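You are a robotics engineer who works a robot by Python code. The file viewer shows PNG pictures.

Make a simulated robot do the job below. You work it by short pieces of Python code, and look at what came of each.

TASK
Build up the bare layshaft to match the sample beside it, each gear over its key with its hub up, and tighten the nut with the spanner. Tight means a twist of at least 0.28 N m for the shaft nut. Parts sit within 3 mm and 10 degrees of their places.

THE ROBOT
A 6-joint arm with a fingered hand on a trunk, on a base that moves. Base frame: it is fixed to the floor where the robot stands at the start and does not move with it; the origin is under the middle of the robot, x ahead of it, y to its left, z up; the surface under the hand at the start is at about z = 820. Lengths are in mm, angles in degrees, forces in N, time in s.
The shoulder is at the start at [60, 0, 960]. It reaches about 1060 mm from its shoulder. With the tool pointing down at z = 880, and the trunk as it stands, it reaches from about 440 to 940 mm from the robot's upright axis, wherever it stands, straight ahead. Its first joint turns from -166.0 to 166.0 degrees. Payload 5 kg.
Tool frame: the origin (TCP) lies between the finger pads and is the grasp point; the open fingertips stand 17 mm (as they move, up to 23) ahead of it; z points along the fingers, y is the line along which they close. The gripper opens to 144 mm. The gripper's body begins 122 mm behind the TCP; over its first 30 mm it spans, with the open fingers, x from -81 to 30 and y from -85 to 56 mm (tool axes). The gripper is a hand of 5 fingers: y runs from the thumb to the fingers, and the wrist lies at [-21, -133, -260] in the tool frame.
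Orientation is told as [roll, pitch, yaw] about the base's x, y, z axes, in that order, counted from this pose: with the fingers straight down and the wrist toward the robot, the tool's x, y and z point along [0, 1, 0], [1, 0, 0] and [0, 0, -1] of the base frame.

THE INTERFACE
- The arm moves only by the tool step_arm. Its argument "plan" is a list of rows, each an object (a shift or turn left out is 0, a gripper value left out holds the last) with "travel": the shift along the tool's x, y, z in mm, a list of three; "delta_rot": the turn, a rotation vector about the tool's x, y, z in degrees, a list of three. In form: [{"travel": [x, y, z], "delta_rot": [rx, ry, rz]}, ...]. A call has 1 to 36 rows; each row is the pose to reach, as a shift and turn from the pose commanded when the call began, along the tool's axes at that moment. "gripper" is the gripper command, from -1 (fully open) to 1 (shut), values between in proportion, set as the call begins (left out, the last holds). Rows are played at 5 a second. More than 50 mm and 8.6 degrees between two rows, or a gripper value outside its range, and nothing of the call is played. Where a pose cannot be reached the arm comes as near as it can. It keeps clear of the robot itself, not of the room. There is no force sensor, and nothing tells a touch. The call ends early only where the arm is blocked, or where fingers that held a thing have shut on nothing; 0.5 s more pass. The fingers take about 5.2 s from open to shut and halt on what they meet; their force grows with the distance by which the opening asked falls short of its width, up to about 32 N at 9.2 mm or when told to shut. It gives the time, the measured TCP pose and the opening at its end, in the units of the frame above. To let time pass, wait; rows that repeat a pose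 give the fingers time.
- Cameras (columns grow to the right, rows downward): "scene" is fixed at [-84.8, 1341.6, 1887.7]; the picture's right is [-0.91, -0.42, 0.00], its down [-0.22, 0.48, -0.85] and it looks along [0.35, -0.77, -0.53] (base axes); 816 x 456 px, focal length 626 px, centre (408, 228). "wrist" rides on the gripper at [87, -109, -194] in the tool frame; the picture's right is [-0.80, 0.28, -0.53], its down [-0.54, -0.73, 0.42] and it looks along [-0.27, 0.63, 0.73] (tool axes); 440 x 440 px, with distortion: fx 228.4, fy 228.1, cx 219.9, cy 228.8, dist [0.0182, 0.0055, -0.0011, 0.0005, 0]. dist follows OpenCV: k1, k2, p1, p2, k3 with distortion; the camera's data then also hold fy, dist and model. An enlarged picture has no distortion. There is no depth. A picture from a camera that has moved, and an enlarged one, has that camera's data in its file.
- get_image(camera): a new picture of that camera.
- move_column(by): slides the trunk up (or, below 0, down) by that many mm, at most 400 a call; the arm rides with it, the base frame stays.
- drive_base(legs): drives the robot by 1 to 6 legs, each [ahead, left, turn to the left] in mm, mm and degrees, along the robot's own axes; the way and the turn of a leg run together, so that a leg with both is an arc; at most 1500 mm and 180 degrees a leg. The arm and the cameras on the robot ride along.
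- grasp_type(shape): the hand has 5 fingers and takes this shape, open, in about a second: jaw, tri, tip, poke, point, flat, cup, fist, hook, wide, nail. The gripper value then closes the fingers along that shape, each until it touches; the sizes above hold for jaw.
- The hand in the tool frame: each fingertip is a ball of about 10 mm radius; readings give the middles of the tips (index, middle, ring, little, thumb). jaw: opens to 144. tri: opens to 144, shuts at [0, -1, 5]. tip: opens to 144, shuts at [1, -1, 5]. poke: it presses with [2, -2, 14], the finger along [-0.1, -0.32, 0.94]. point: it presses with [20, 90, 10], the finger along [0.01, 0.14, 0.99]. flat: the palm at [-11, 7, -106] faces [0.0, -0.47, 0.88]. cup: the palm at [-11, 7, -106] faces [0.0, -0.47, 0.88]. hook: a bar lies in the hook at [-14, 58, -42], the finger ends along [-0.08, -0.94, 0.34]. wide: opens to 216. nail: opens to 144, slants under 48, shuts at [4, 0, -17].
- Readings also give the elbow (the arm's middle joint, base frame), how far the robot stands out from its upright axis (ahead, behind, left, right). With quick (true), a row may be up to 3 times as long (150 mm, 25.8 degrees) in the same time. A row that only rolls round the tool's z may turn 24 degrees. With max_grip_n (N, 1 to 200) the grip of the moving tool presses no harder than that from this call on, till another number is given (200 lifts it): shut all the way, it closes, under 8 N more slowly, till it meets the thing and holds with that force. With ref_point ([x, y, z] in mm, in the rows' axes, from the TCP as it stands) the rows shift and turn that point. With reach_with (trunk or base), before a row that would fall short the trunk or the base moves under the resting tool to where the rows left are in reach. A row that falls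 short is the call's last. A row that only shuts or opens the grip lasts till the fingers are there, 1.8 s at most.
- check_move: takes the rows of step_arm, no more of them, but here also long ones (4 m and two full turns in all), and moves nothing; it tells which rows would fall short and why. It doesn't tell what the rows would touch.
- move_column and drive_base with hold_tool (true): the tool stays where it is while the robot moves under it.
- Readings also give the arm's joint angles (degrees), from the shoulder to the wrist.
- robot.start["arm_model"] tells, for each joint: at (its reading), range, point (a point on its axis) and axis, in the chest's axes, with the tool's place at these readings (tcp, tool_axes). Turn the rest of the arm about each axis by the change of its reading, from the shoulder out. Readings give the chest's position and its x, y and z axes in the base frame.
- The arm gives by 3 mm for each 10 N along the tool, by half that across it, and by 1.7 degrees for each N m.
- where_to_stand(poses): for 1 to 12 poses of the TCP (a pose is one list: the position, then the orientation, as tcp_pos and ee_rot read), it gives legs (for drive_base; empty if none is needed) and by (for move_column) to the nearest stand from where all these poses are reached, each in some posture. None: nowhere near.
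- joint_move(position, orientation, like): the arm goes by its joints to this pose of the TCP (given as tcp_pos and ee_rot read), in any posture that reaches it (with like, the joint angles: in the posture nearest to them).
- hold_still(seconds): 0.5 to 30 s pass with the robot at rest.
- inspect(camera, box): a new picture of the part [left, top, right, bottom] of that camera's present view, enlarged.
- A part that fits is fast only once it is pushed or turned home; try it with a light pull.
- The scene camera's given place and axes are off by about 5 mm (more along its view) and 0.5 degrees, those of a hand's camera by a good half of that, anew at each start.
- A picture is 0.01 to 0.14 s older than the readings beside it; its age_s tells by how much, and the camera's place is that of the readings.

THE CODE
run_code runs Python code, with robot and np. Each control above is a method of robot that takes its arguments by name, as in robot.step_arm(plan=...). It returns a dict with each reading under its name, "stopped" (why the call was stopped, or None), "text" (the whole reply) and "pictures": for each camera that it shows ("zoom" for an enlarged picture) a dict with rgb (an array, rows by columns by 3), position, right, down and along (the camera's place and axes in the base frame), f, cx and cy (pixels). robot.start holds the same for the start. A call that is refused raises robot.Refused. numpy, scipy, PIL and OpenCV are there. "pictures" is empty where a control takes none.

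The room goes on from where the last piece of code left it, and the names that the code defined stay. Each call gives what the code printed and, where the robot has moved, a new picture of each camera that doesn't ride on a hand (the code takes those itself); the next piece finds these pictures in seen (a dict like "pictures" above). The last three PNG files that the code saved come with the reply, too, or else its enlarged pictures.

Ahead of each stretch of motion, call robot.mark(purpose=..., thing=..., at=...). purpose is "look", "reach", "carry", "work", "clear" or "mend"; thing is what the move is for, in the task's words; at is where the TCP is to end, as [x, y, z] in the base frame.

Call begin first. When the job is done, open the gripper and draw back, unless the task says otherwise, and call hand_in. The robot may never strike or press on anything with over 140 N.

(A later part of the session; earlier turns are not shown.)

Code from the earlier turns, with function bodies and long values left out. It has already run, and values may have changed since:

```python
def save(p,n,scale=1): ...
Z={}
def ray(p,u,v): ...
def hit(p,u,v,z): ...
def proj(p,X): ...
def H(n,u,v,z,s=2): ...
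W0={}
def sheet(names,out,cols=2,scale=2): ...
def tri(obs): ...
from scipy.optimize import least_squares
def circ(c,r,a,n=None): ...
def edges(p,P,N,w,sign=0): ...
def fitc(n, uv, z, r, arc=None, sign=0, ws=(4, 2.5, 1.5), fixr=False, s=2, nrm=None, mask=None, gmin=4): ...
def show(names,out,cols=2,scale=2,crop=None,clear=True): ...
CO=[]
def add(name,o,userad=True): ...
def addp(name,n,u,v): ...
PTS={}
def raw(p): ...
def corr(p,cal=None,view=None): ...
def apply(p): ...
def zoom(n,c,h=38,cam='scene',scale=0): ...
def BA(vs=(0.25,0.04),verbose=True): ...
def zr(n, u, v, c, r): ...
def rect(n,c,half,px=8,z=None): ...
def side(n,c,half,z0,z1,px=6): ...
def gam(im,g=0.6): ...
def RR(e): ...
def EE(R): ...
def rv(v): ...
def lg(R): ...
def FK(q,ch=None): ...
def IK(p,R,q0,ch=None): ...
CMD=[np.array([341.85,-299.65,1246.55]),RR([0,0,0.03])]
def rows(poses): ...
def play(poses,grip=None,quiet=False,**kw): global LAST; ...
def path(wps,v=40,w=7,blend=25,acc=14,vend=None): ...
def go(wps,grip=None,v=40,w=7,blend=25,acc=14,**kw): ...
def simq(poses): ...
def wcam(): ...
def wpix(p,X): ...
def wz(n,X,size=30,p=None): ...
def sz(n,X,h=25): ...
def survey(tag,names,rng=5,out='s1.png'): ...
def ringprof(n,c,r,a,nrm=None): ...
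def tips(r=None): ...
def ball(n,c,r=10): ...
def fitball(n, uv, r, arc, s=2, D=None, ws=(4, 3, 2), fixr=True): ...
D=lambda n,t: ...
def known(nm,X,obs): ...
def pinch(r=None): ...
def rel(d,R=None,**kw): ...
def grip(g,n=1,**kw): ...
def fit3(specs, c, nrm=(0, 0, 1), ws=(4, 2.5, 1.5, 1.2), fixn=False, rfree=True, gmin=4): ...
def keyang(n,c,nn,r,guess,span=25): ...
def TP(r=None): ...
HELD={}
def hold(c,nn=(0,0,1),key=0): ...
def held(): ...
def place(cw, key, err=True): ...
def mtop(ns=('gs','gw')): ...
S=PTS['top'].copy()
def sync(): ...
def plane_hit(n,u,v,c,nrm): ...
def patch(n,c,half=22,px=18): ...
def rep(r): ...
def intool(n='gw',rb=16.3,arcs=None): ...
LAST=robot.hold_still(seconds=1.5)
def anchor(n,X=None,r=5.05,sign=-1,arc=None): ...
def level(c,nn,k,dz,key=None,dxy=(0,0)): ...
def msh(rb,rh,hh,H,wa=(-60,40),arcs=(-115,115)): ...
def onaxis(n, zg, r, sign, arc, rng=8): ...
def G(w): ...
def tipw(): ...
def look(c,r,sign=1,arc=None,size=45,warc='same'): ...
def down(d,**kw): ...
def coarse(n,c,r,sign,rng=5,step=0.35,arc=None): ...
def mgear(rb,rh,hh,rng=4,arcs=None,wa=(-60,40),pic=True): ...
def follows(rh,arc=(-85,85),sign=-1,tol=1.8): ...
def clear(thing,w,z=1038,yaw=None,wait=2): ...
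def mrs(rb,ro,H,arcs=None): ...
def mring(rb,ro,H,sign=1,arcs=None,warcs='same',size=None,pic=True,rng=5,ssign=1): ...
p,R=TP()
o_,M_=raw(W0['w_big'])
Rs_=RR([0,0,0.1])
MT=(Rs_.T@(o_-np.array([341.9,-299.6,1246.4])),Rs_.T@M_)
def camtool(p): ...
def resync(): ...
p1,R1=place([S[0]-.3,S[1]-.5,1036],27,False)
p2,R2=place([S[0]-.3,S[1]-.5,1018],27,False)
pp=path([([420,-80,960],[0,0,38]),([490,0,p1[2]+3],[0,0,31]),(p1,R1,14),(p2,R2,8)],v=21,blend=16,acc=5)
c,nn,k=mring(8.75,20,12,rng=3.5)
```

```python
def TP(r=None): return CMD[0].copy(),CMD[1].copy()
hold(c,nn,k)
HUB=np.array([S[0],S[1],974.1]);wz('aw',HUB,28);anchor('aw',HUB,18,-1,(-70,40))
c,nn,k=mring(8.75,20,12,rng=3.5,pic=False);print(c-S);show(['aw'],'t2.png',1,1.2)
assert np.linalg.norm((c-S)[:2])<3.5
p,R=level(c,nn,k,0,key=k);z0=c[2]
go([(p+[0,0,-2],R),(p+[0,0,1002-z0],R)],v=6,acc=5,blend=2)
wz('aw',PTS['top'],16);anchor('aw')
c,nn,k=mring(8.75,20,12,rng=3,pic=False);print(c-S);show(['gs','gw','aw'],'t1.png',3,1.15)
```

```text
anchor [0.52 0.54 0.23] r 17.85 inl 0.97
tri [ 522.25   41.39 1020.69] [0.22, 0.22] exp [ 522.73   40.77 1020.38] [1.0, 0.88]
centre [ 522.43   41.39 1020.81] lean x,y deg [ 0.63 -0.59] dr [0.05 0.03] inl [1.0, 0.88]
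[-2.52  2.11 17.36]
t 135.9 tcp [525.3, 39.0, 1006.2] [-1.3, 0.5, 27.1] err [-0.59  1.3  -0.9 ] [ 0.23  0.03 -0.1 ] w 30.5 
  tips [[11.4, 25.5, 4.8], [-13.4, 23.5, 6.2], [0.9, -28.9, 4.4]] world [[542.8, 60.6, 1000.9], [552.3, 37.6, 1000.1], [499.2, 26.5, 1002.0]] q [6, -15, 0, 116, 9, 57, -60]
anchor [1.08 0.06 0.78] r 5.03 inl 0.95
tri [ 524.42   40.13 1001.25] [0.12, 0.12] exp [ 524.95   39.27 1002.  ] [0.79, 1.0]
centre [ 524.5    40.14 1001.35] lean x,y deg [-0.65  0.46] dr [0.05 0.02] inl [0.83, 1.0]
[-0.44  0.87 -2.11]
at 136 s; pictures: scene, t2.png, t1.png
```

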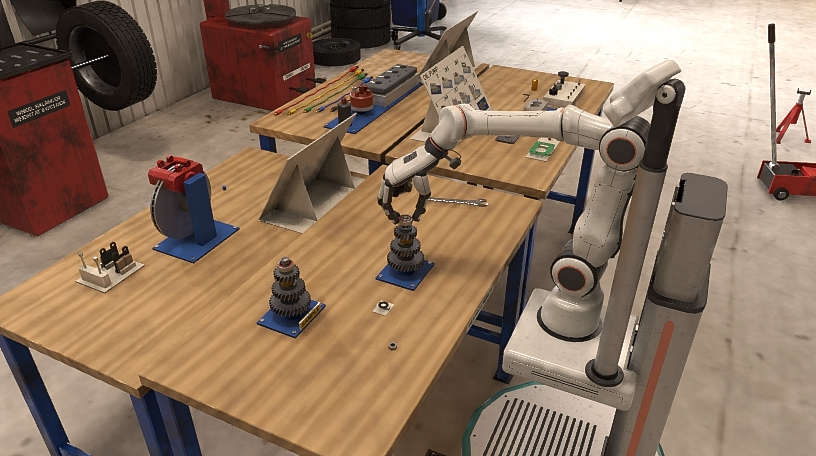

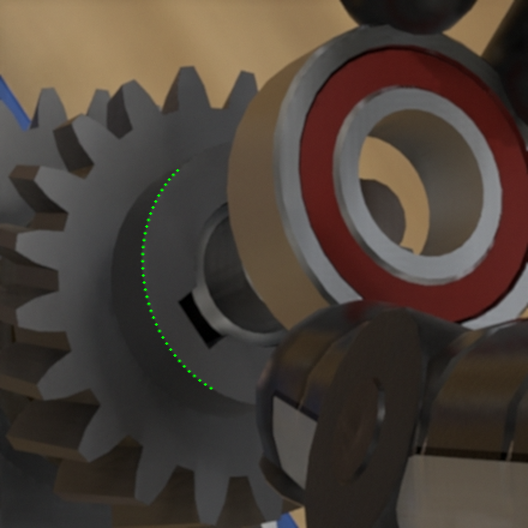

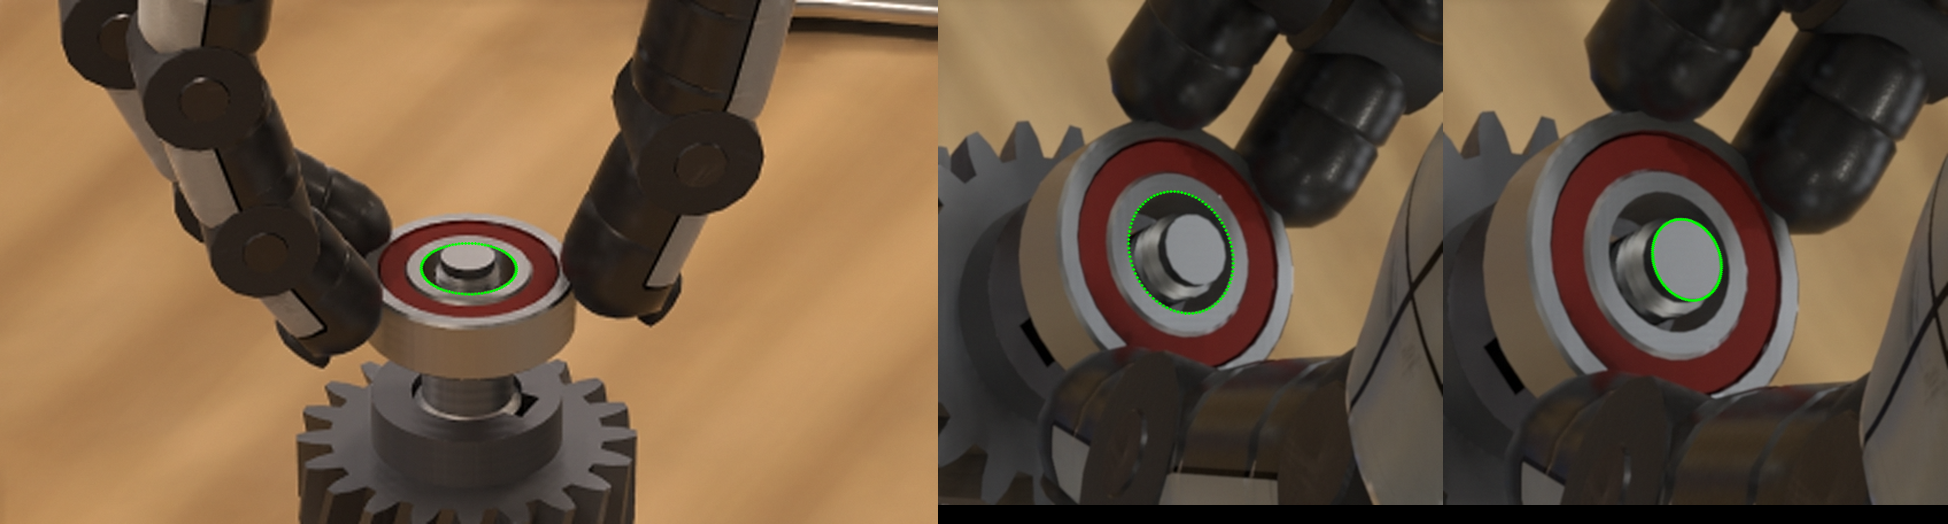

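```python
n2=(nn+[0,0,1])/np.linalg.norm(nn+[0,0,1])
p,R=level(c,n2,k,0,key=k);z0=c[2]
go([(p+[0,0,-1],R),(p+[0,0,985.8-z0],R)],v=4,acc=5,blend=1.5)
sz('gs',[S[0],S[1],985],16);print(onaxis('gs',987,16.5,1,(-130,130),5));show(['gs'],'t1.png',1,1.4)
o=[q for q in CO if q['name']=='washer'][0]
sz('ws',[510,208,828],14.5);sz('ns',[420,333,826],14.5);show(['ws'],'t2.png',1,2);show(['ns'],'t3.png',1,2)
```

```text
t 137.2 tcp [526.1, 38.2, 992.2] [-1.2, 0.5, 27.1] err [-0.26  1.39  0.66] [ 0.09 -0.25 -0.1 ] w 29.5 
  tips [[11.4, 25.5, 4.8], [-12.0, 24.0, 6.3], [0.7, -28.8, 5.1]] world [[543.6, 59.9, 986.9], [552.9, 38.3, 985.9], [500.2, 25.6, 987.3]] q [6, -15, 0, 118, 11, 55, -60]
(np.float64(986.0), np.float64(17.6))
at 137 s; pictures: scene, t1.png, t2.png, t3.png
```

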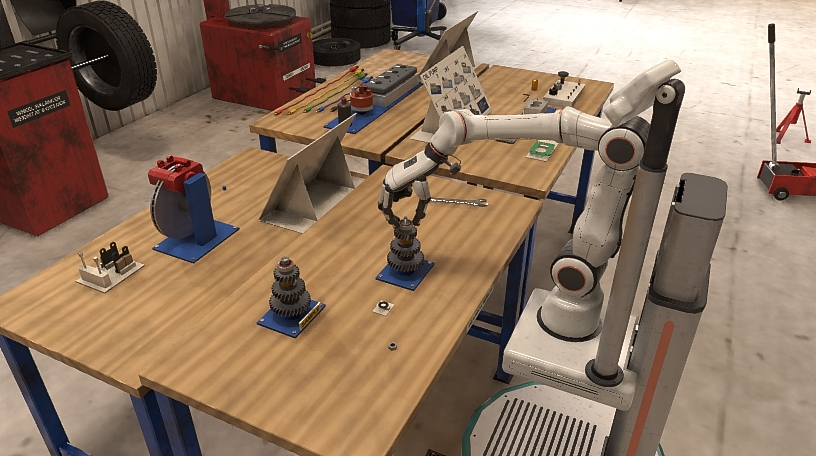

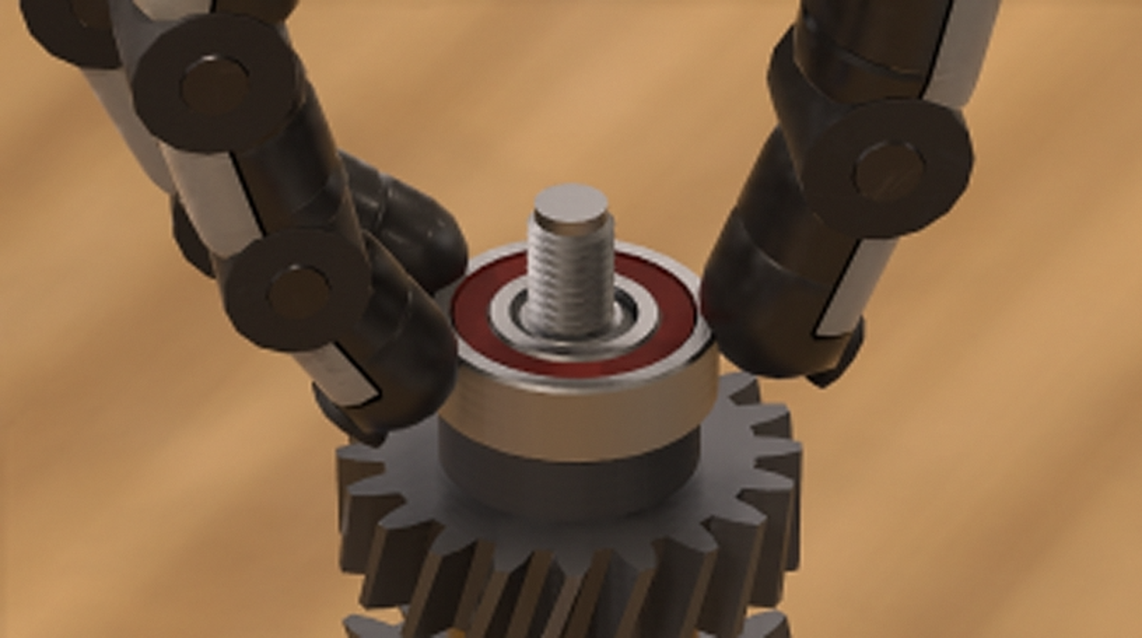

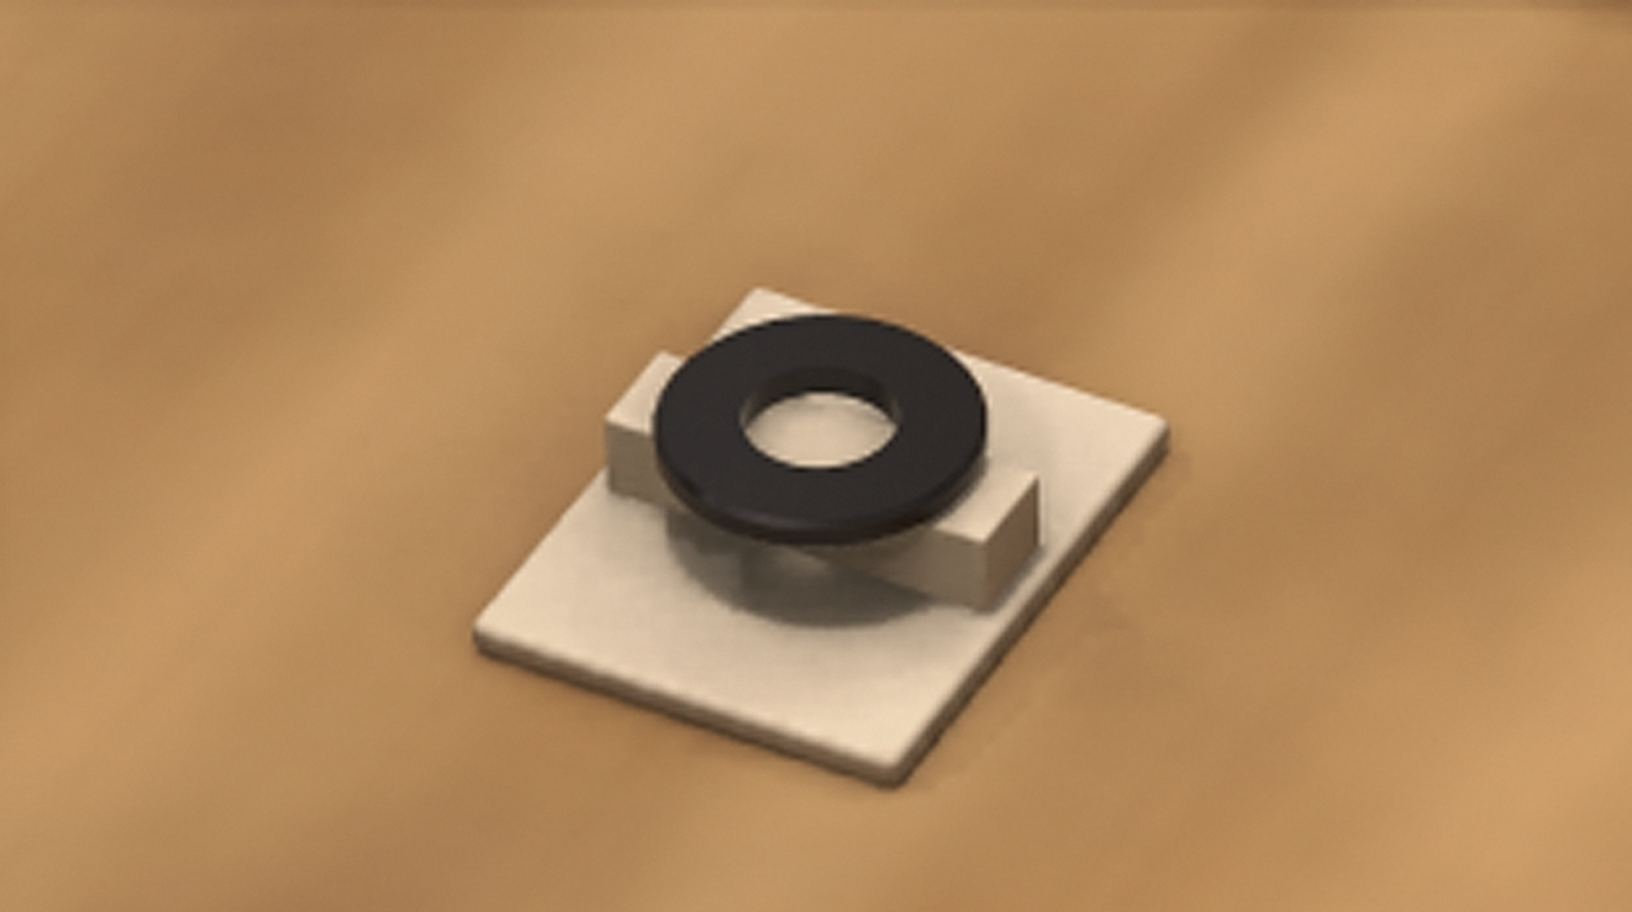

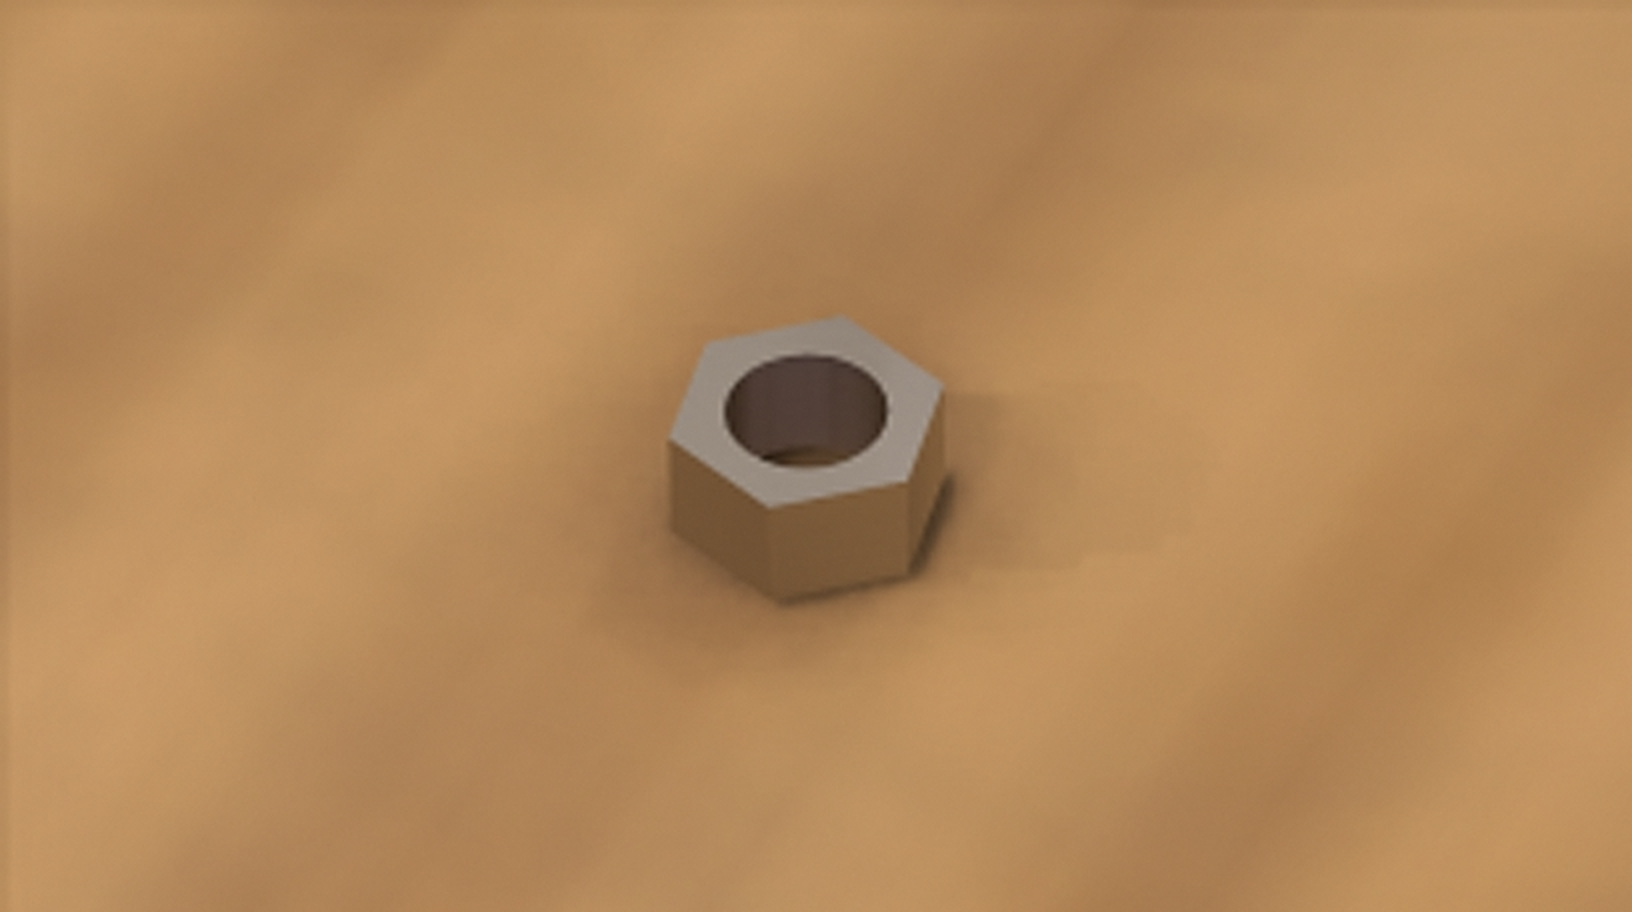

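```python
def vh(n,lo,hi,z0):
    X=H(n,*lo,z0);o,d=ray(Z[n],hi[0]/2,hi[1]/2);t=((X-o)[:2]@d[:2])/(d[:2]@d[:2]);return X,(o+t*d)[2]
cs=[H('ws',*q,820.3) for q in[(474,653),(892,792),(1172,447)]];print(cs,(cs[0]+cs[2])/2)
print(vh('ws',(892,790),(892,770),820.3),vh('ws',(988,610),(985,543),822.3),H('ws',1041,545,822.3),H('ws',610,488,822.3))
for z in(831.8,832.3): 
    o=fitc('ws',(820,416),z,6.5,sign=-1,arc=(-75,75));print(o['c'],o['r']);o2=fitc('ws',o['c']-[0,0,2.7],0,6.5,sign=-1,arc=(110,250),fixr=True);print(o2['c'])
V=np.array([H('ns',*q,830.3) for q in[(669,438),(771,507),(906,480),(943,385),(842,316),(707,343)]]);NUT=V.mean(0);print(NUT,np.linalg.norm(V-NUT,axis=1),np.degrees(np.arctan2(*(V-NUT)[:,[1,0]].T))%60,vh('ns',(775,602),(771,507),820.3))
for p in Z.values(): p['draw']=[]
```

```text
[array([528.37, 234.77, 820.3 ]), array([488.98, 235.69, 820.3 ]), array([487.62, 186.05, 820.3 ])] [507.99 210.41 820.3 ]
(array([489.1 , 235.47, 820.3 ]), np.float64(822.4437291091399)) (array([491.08, 213.75, 822.3 ]), np.float64(829.5040521252702)) [490.82 204.36 822.3 ] [526.83 213.13 822.3 ]
[509.71 207.47 831.8 ] 6.581415338842238
[509.57 207.73 829.1 ]
[509.42 208.01 832.3 ] 6.578087618819351
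[509.28 208.27 829.6 ]
[420.77 332.89 830.3 ] [10.93 10.87 10.89 10.9  10.94 10.92] [40.98 41.83 40.89 40.72 41.61 41.05] (array([418.43, 343.32, 820.3 ]), np.float64(830.1735462769504))
at 137 s; pictures: none, as the robot has not moved
```

```python
WS=np.array([509.3,208.4,832.2])
clear('bearing',48,z=1045,yaw=35)
robot.mark(purpose='reach',thing='washer',at=[509,208,820])
LAST=robot.grasp_type(shape='nail');print(LAST['fingertips'],LAST['grip_width'])
pp=path([([512,190,1035],[0,0,58]),([512,207,930],[0,0,65]),([512,207,862],[0,0,65],18)],v=28,blend=28);simq(pp)
play(pp,G(40))
T=tipw();sz('ls',T.mean(0)-[0,0,15],22);wz('lw',T.mean(0)-[0,0,15],55)
for t in T: ball('ls',t,9.8);ball('lw',t,9.8)
show(['ls','lw'],'t1.png',2,1.55)
```

```text
t 140.0 tcp [525.9, 39.0, 1044.5] [-0.3, 0.2, 34.9] err [-0.46  2.19 -0.5 ] [-0.36 -0.01 -0.1 ] w 49.0 
  tips [[12.0, 33.3, 5.8], [-13.2, 33.4, 5.8], [0.1, -36.5, 4.5]] world [[546.3, 67.9, 1038.5], [560.8, 47.2, 1038.7], [495.9, 18.2, 1040.1]] q [8, -13, 0, 109, 10, 68, -72]
[[1.9, 81.1, 4.5], [-14.5, -5.7, -61.3], [-34.8, -9.4, -78.3], [-51.5, -12.3, -87.7], [0.2, -81.6, 3.3]] 130.9
rows 16 end q [-10.   3.   0. 120.  32.  51. -98.] margin 27 max step 3.3
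t 144.7 tcp [512.3, 207.6, 860.9] [0.0, 0.3, 65.1] err [ 0.3  0.6 -1.1] [-0.27  0.13  0.1 ] w 40.3 
  tips [[2.7, 31.3, -16.2], [1.4, -31.9, -17.9]] world [[523.1, 237.2, 876.9], [497.6, 179.3, 879.0]] q [-11, 3, 0, 120, 32, 50, -98]
at 145 s; pictures: scene, t1.png
```

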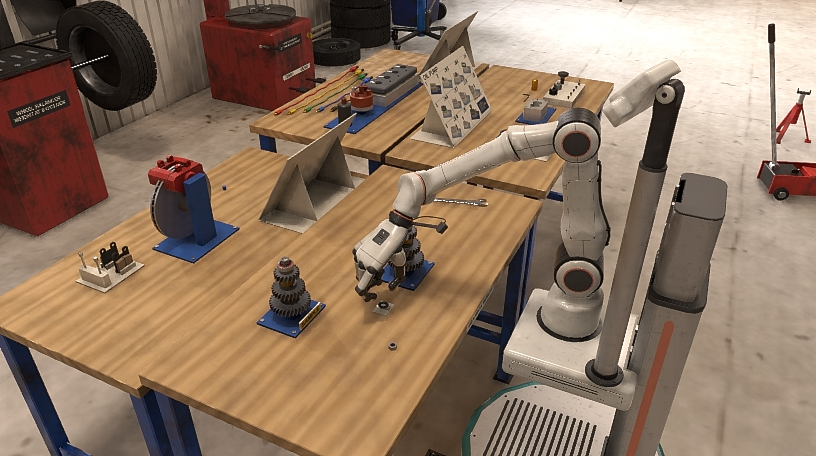

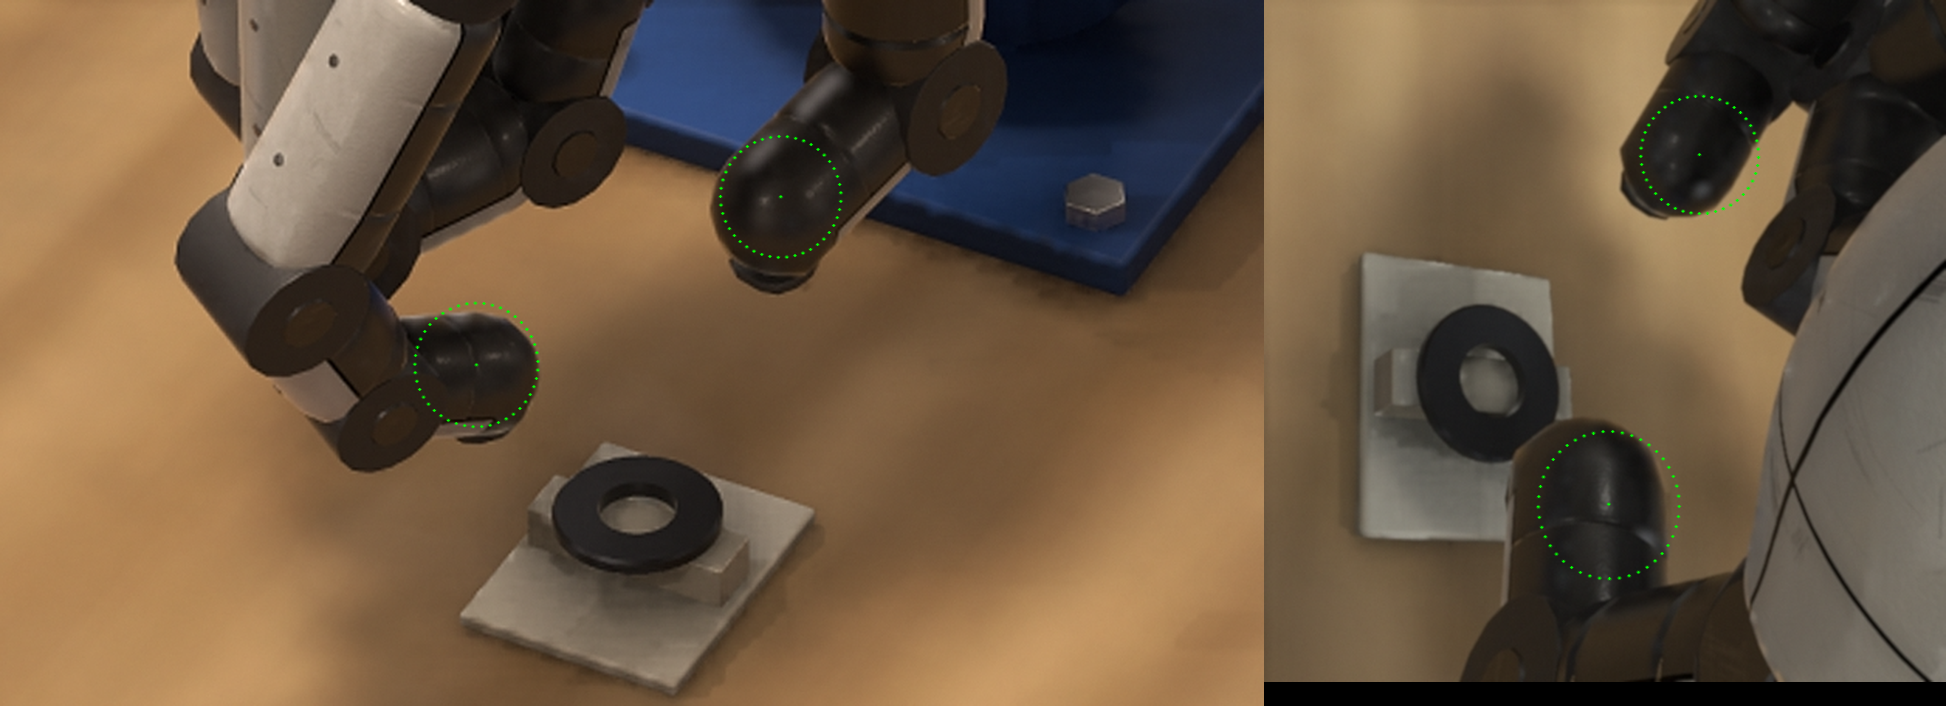

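```python
sz('n1',T.mean(0)-[0,0,6],14.5);wz('n2',T[0]-[0,0,6],18);wz('n3',T[1]-[0,0,6],18)
for n in('n1','n2','n3'): Z[n]['rgb']=gam(Z[n]['rgb'],.5)
show(['n1'],'t1.png',1,2);show(['n2','n3'],'t2.png',2,2)
o=fitc('lw',coarse('lw',WS,14,1,4,arc=(90,270)),0,14,sign=1,arc=(80,280));print(o['c'],o['r']);o=fitc('lw',o['c'],0,6.55,sign=-1,arc=(-75,75));print(o['c'],o['r'])
sz('n4',[480,80,1000],55);show(['n4'],'t3.png',1,1.5)
```

```text
[506.97 209.25 832.2 ] 13.917278900480554
[506.24 209.24 832.2 ] 5.640398833155829
at 145 s; pictures: t1.png, t2.png, t3.png
```

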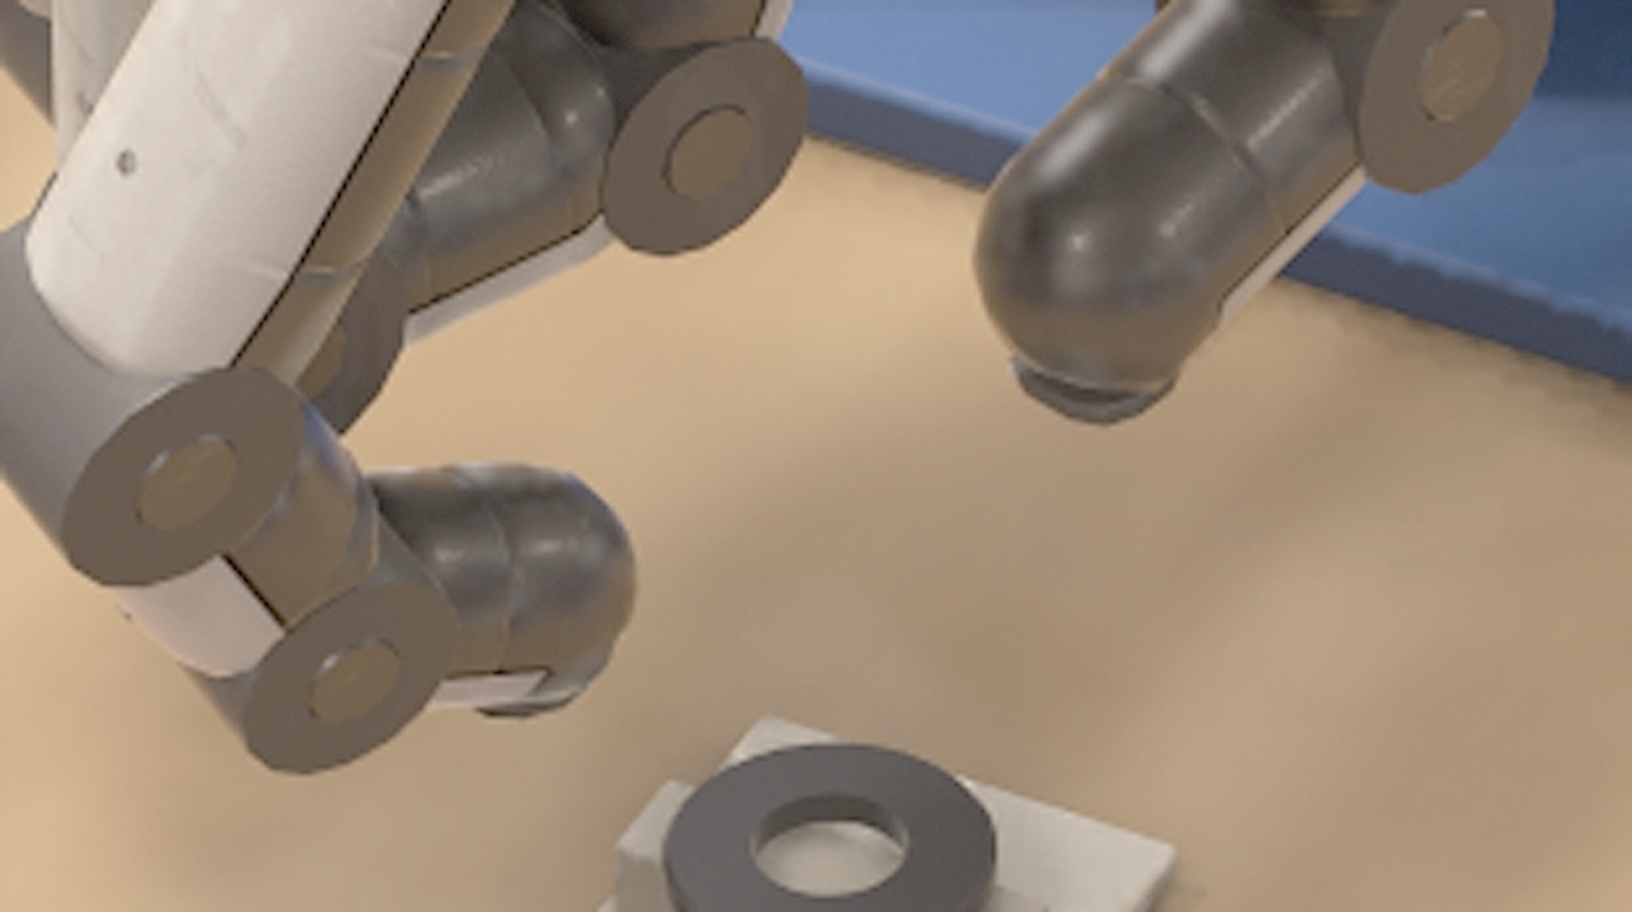

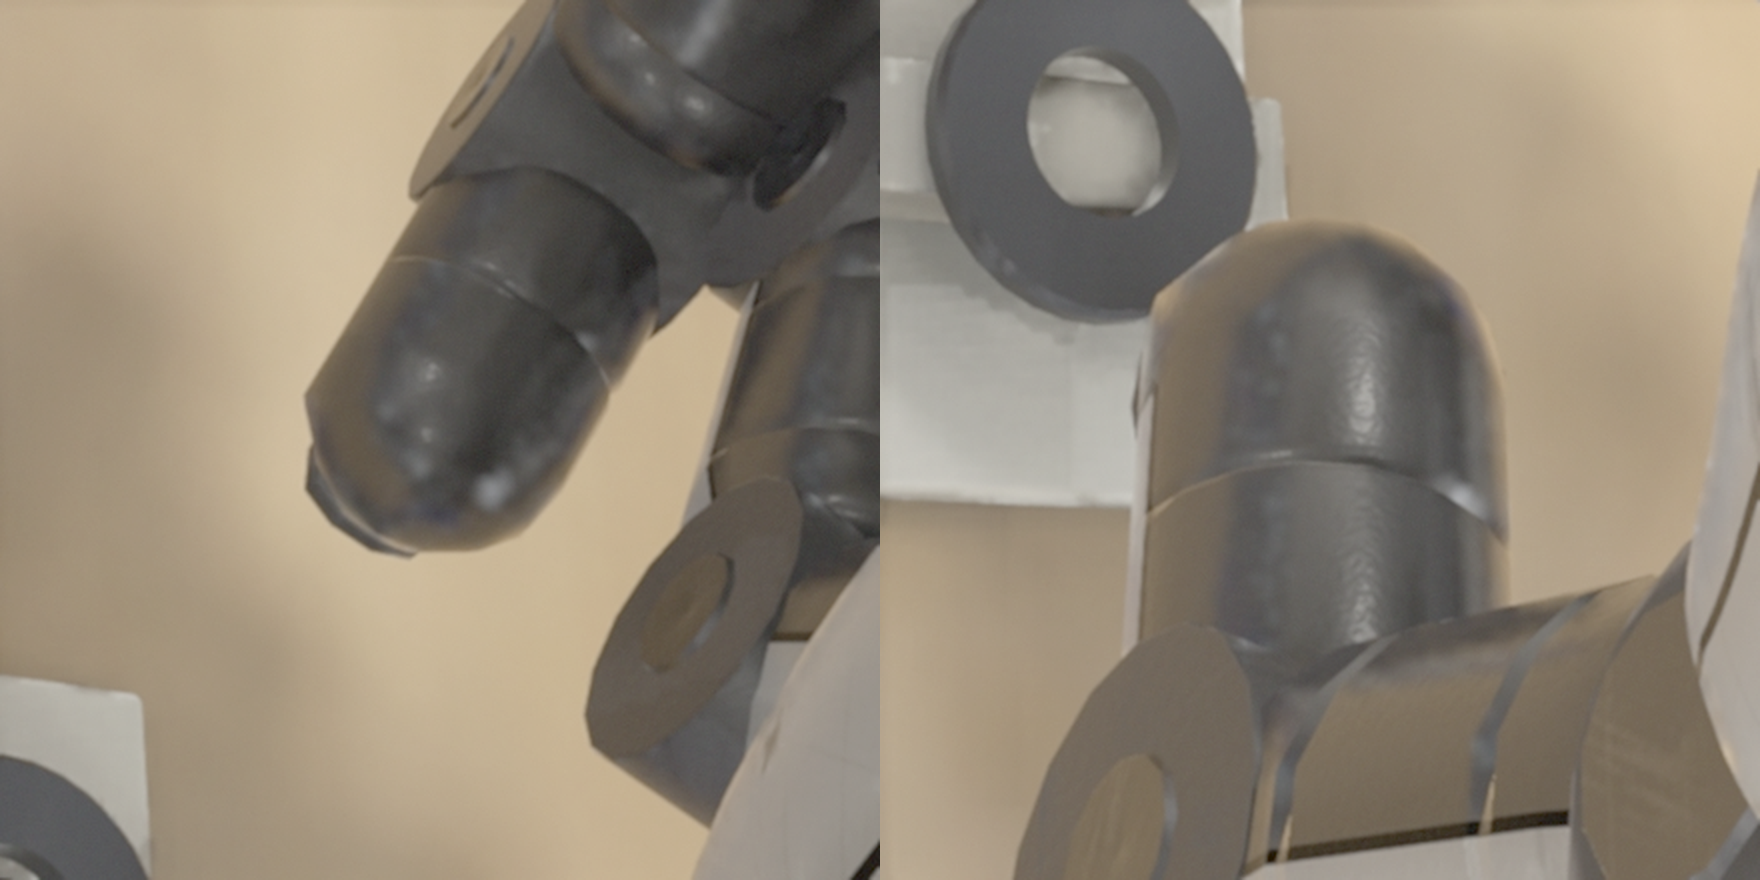

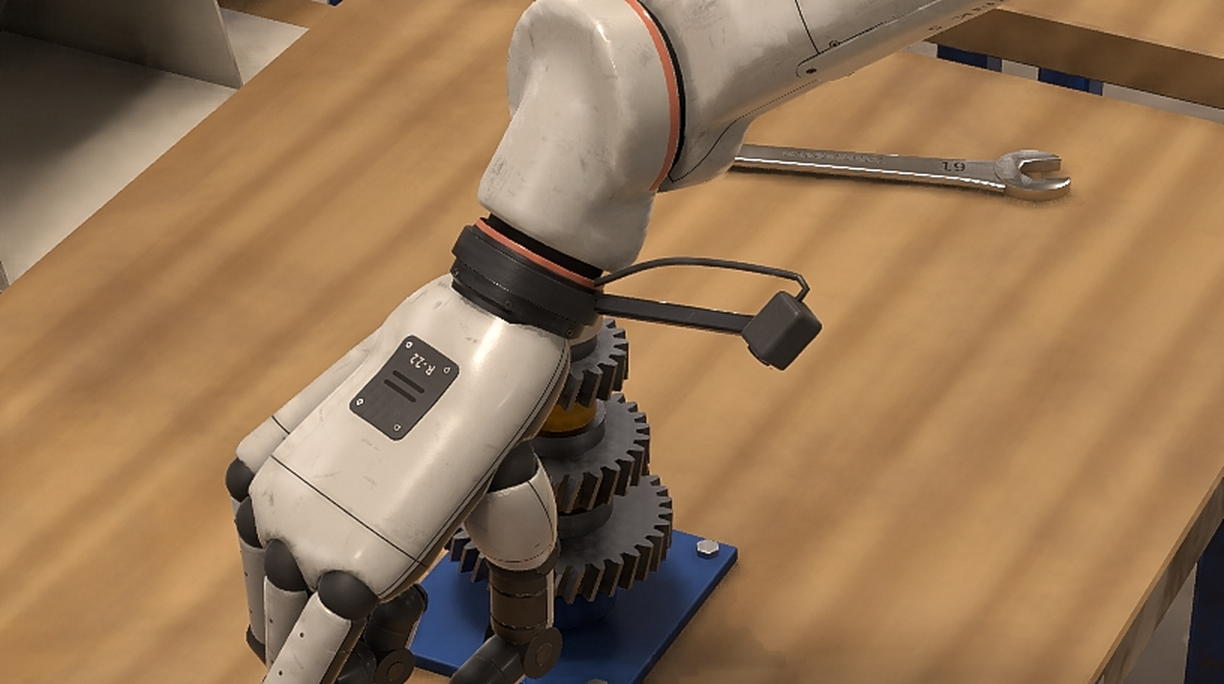

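```python
anchor('lw',WS,14,1,(80,280))
a=fitball('n1',(523,577),9.4,(-90,30),2,D('n1',T[0]));b=fitball('n1',(1101,262),10.5,(135,235),2,D('n1',T[1]))
c_=fitball('n2',(440,417),9.4,(20,100),2,D('n2',T[0]));d_=fitball('n3',(447,400),10.5,(-130,-10),2,D('n3',T[1]))
Xi,e1=tri([('n1',*a),('n2',*c_)]);Xt,e2=tri([('n1',*b),('n3',*d_)]);print(Xi,e1,Xt,e2,(Xi+Xt)/2-WS)
print('tool',CMD[1].T@(Xi-CMD[0]),CMD[1].T@(Xt-CMD[0]))
show(['n1','n2','n3'],'t1.png',3,1.1)
```

```text
anchor [ 1.89 -1.08  0.76] r 13.92 inl 0.78
n1 [520.31 581.99] 9.4 1.0
n1 [1101.62  256.97] 10.5 1.0
n2 [447.62 421.75] 9.4 1.0
n3 [442.04 401.51] 10.5 0.925
[523.04 235.45 875.65] [0.26, 0.26] [497.7  179.19 877.66] [0.09, 0.09] [ 1.07 -1.08 44.46]
tool [  2.02  30.45 -13.65] [  1.2  -31.24 -15.66]
at 145 s; pictures: t1.png
```

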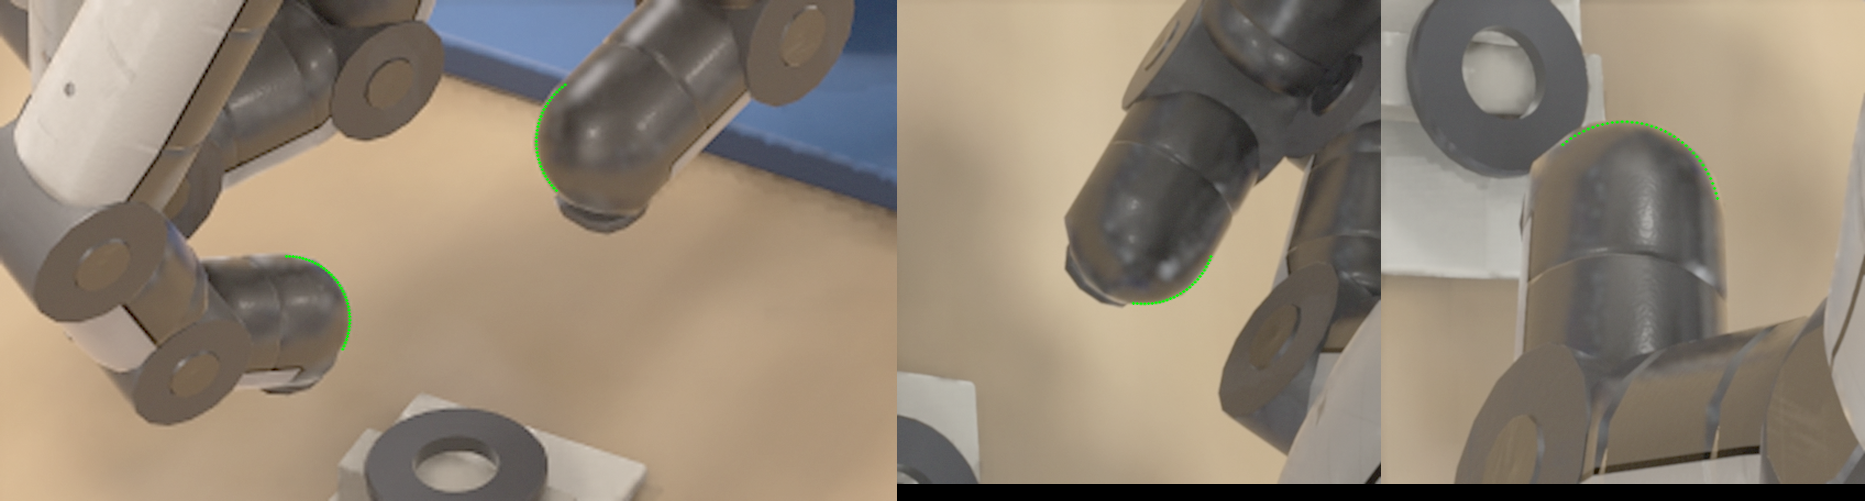

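```python
down([-.7,.3,-41.9],grip=G(34))
grip(1.0,5,max_grip_n=5)
sz('n1',WS+[0,0,6],14.5);wz('n2',WS,32)
hold(WS,key=65)
robot.mark(purpose='carry',thing='washer',at=[525,39,978])
rel([0,0,14],v=6,acc=5)
sz('n3',WS+[0,0,16],14.5);wz('n4',held()[0],32)
for n in('n1','n2','n3','n4'): Z[n]['rgb']=gam(Z[n]['rgb'],.7)
show(['n1','n2','n3','n4'],'t1.png',2,1.4)
```

```text
t 146.3 tcp [510.3, 208.0, 820.4] [-0.1, 0.2, 65.2] err [-1.   0.7  0.3] [-0.22 -0.01  0.2 ] w 33.3 
  tips [[2.6, 28.9, -15.1], [2.2, -28.7, -18.4]] world [[520.1, 235.4, 835.4], [496.3, 182.9, 838.9]] q [-11, 6, 0, 123, 38, 46, -103]
t 148.1 tcp [511.3, 207.6, 821.1] [-0.1, 0.2, 65.1] err [0.  0.3 1. ] [-0.22 -0.01  0.1 ] w 19.6 
  tips [[3.8, 18.1, -15.7], [2.9, -22.5, -18.4]] world [[515.5, 225.7, 836.7], [499.2, 188.5, 839.6]] q [-11, 6, 0, 123, 38, 46, -103]
t 149.3 tcp [512.1, 207.8, 833.7] [-0.1, 0.2, 65.1] err [ 0.8  0.5 -0.4] [-0.22 -0.01  0.1 ] w 16.9 
  tips [[3.8, 18.1, -15.7], [2.1, -22.6, -17.6]] world [[516.3, 225.9, 849.3], [500.7, 188.3, 851.4]] q [-11, 5, 0, 122, 36, 47, -101]
at 149 s; pictures: scene, t1.png
```

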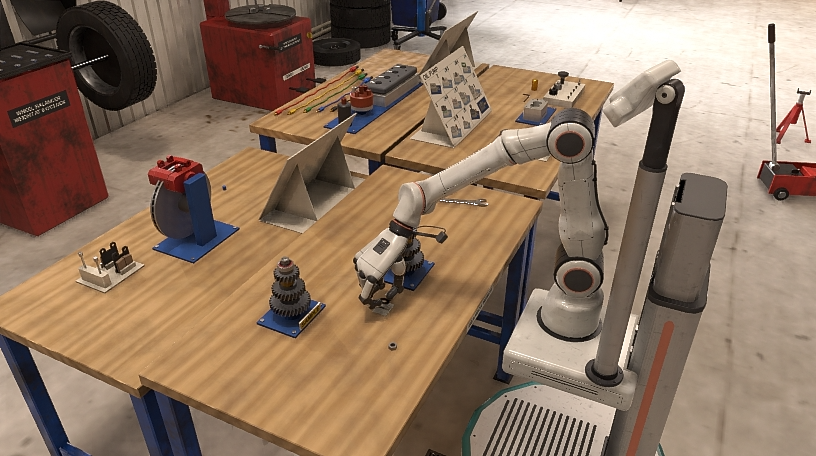

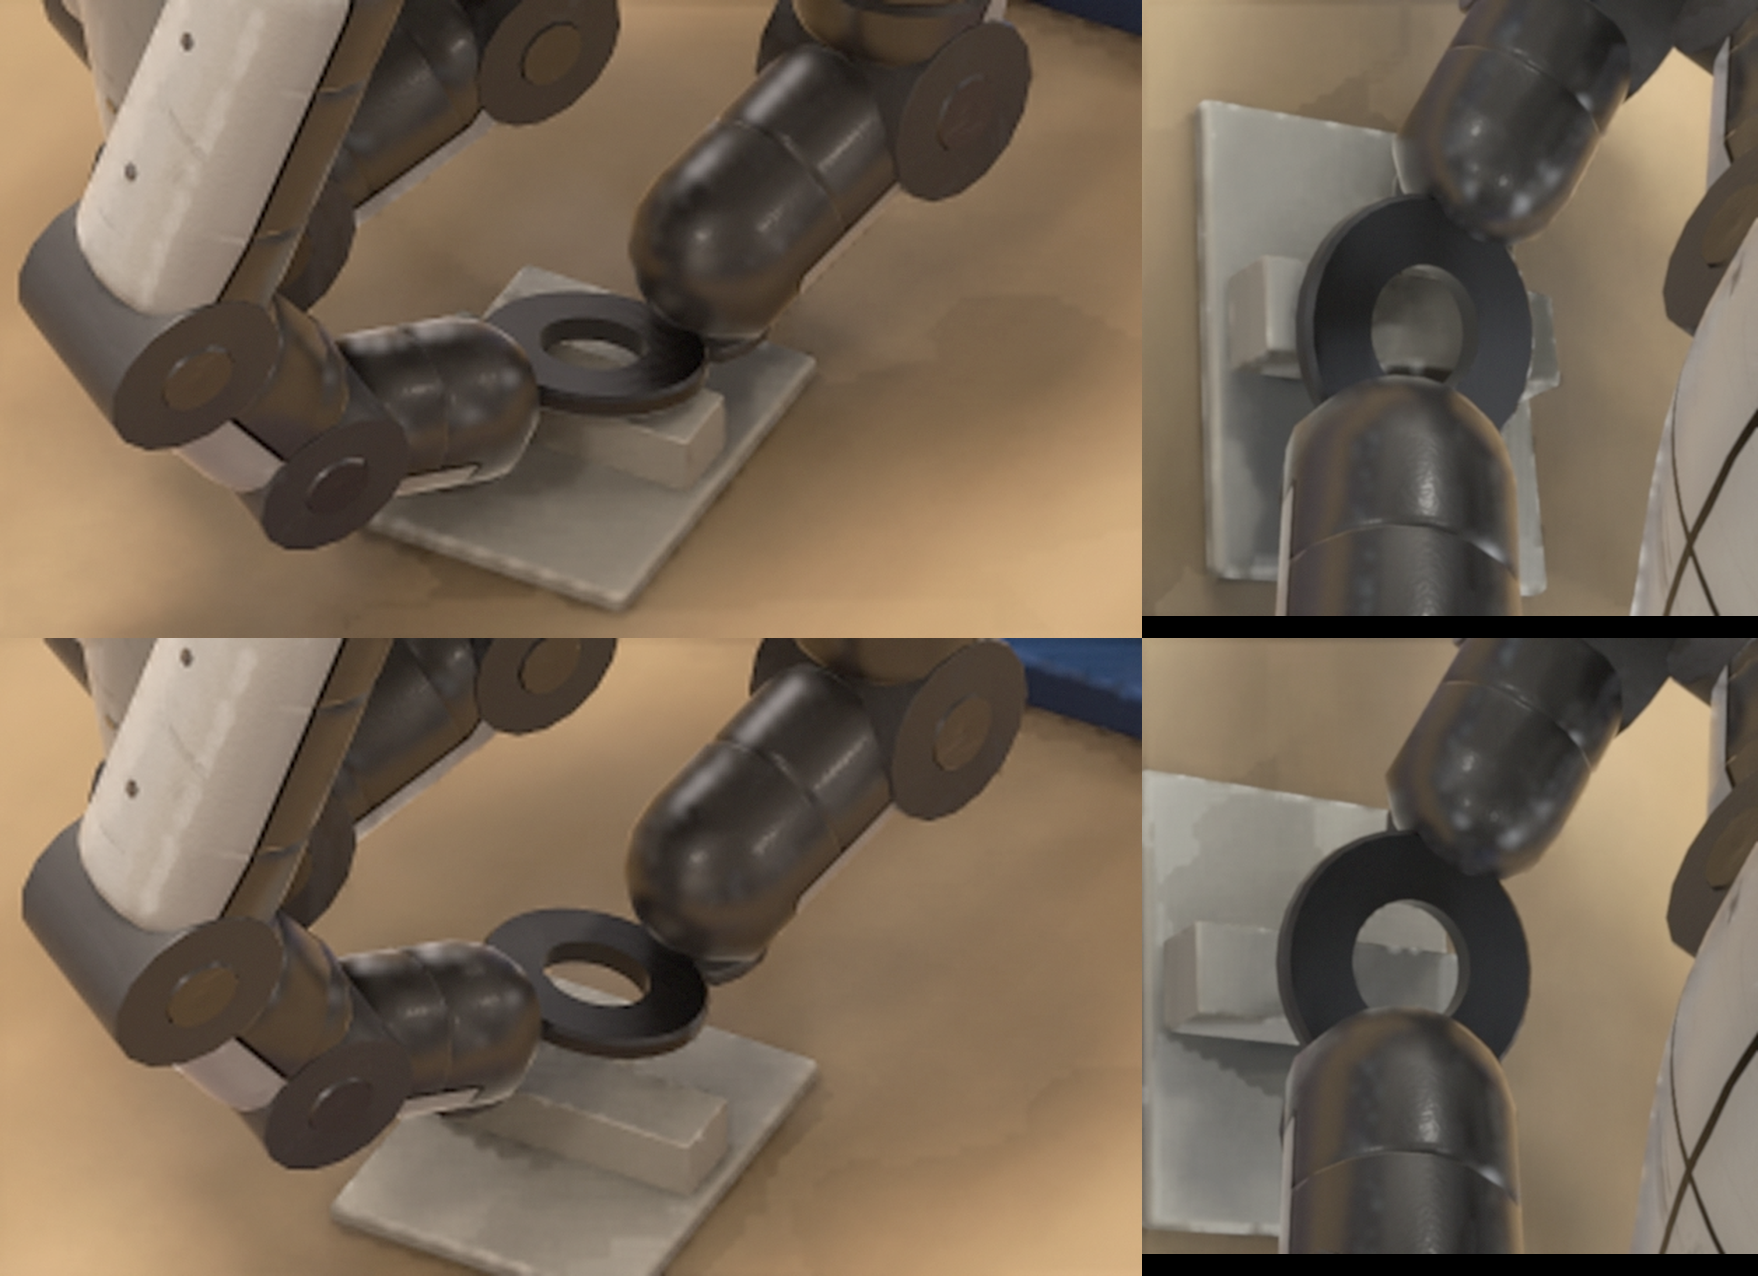

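```python
def manfit(obs,c,nn=(0,0,1),T_=2.7):
    # obs: (picture, scale, dz, r, pixels)
    a=np.radians(np.arange(0,360,1.))
    def f(x):
        n_=np.r_[x[3:5],1];n_/=np.linalg.norm(n_);R=[]
        for n,s,dz,r,px in obs:
            P=proj(Z[n],circ(x[:3]+dz*n_+(x[5:8] if Z[n]['cam']=='wrist' else 0),r,a,n_));C=P.mean(0)
            for q in np.array(px)/s:
                i=np.linalg.norm(P-q,axis=1).argmin();t=P[(i+1)%360]-P[i-1];t/=np.linalg.norm(t);R.append((q-P[i])@[t[1],-t[0]])
        return np.r_[R,x[5:8]*.7]
    s=least_squares(f,np.r_[c,nn[0]/nn[2],nn[1]/nn[2],0,0,0],x_scale=[1,1,1,.05,.05,1,1,1],diff_step=None);n_=np.r_[s.x[3:5],1];n_/=np.linalg.norm(n_)
    print(s.x[:3],np.degrees(np.arctan(s.x[3:5])),s.x[5:],np.abs(s.fun).max());return s.x[:3],n_,s.x[5:]
o3=lambda L:[(u,v-638) for u,v in L];o4=lambda L:[(u-1142,v-638) for u,v in L]
c,nn,t=manfit([('n3',1.4,0,14,o3([(487,940),(520,915),(570,908),(630,921),(707,992)])),('n3',1.4,-2.7,14,o3([(560,1042),(625,1058),(690,1042)])),
 ('n4',1.4,0,14,o4([(1500,880),(1529,960),(1515,1030),(1291,960),(1310,890)])),('n4',1.4,0,6.55,o4([(1353,960),(1370,915),(1365,1003)])),('n4',1.4,-2.7,14,o4([(1277,965),(1300,885)]))],held()[0])
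Z['n4']['position']=Z['n4']['position']-t
def wspec(a,b): return [(a,0,13.9,1,(110,250)),(a,-2.7,13.9,1,(-70,70)),(a,0,6.55,-1,(-70,70)),(a,-2.7,6.55,-1,(115,245)),(b,0,13.9,1,(110,250)),(b,-2.7,13.9,1,(-70,70)),(b,0,6.55,-1,(-70,70)),(b,-2.7,6.55,-1,(115,245))]
c,nn=fit3(wspec('n3','n4'),c,nn,rfree=False);hold(c,nn,65);print(HELD)
show(['n3','n4'],'t1.png',2,1.4)
```

```text
[507.74 205.06 843.94] [ -8.18 -13.74] [-0.28  2.59 -2.3 ] 3.004368422987115
centre [507.72 205.11 843.76] lean x,y deg [ -9.84 -12.86] dr [-0.01 -0.02  0.02 -0.    0.03  0.04  0.01  0.02] inl [0.37, 0.54, 0.91, 0.95, 0.49, 0.57, 0.69, 0.42]
{'c': array([ 2.32, -3.5 , -9.66]), 'n': array([ 0.06, -0.27, -0.96]), 'k': array([-0.,  1.,  0.])}
at 149 s; pictures: t1.png
```

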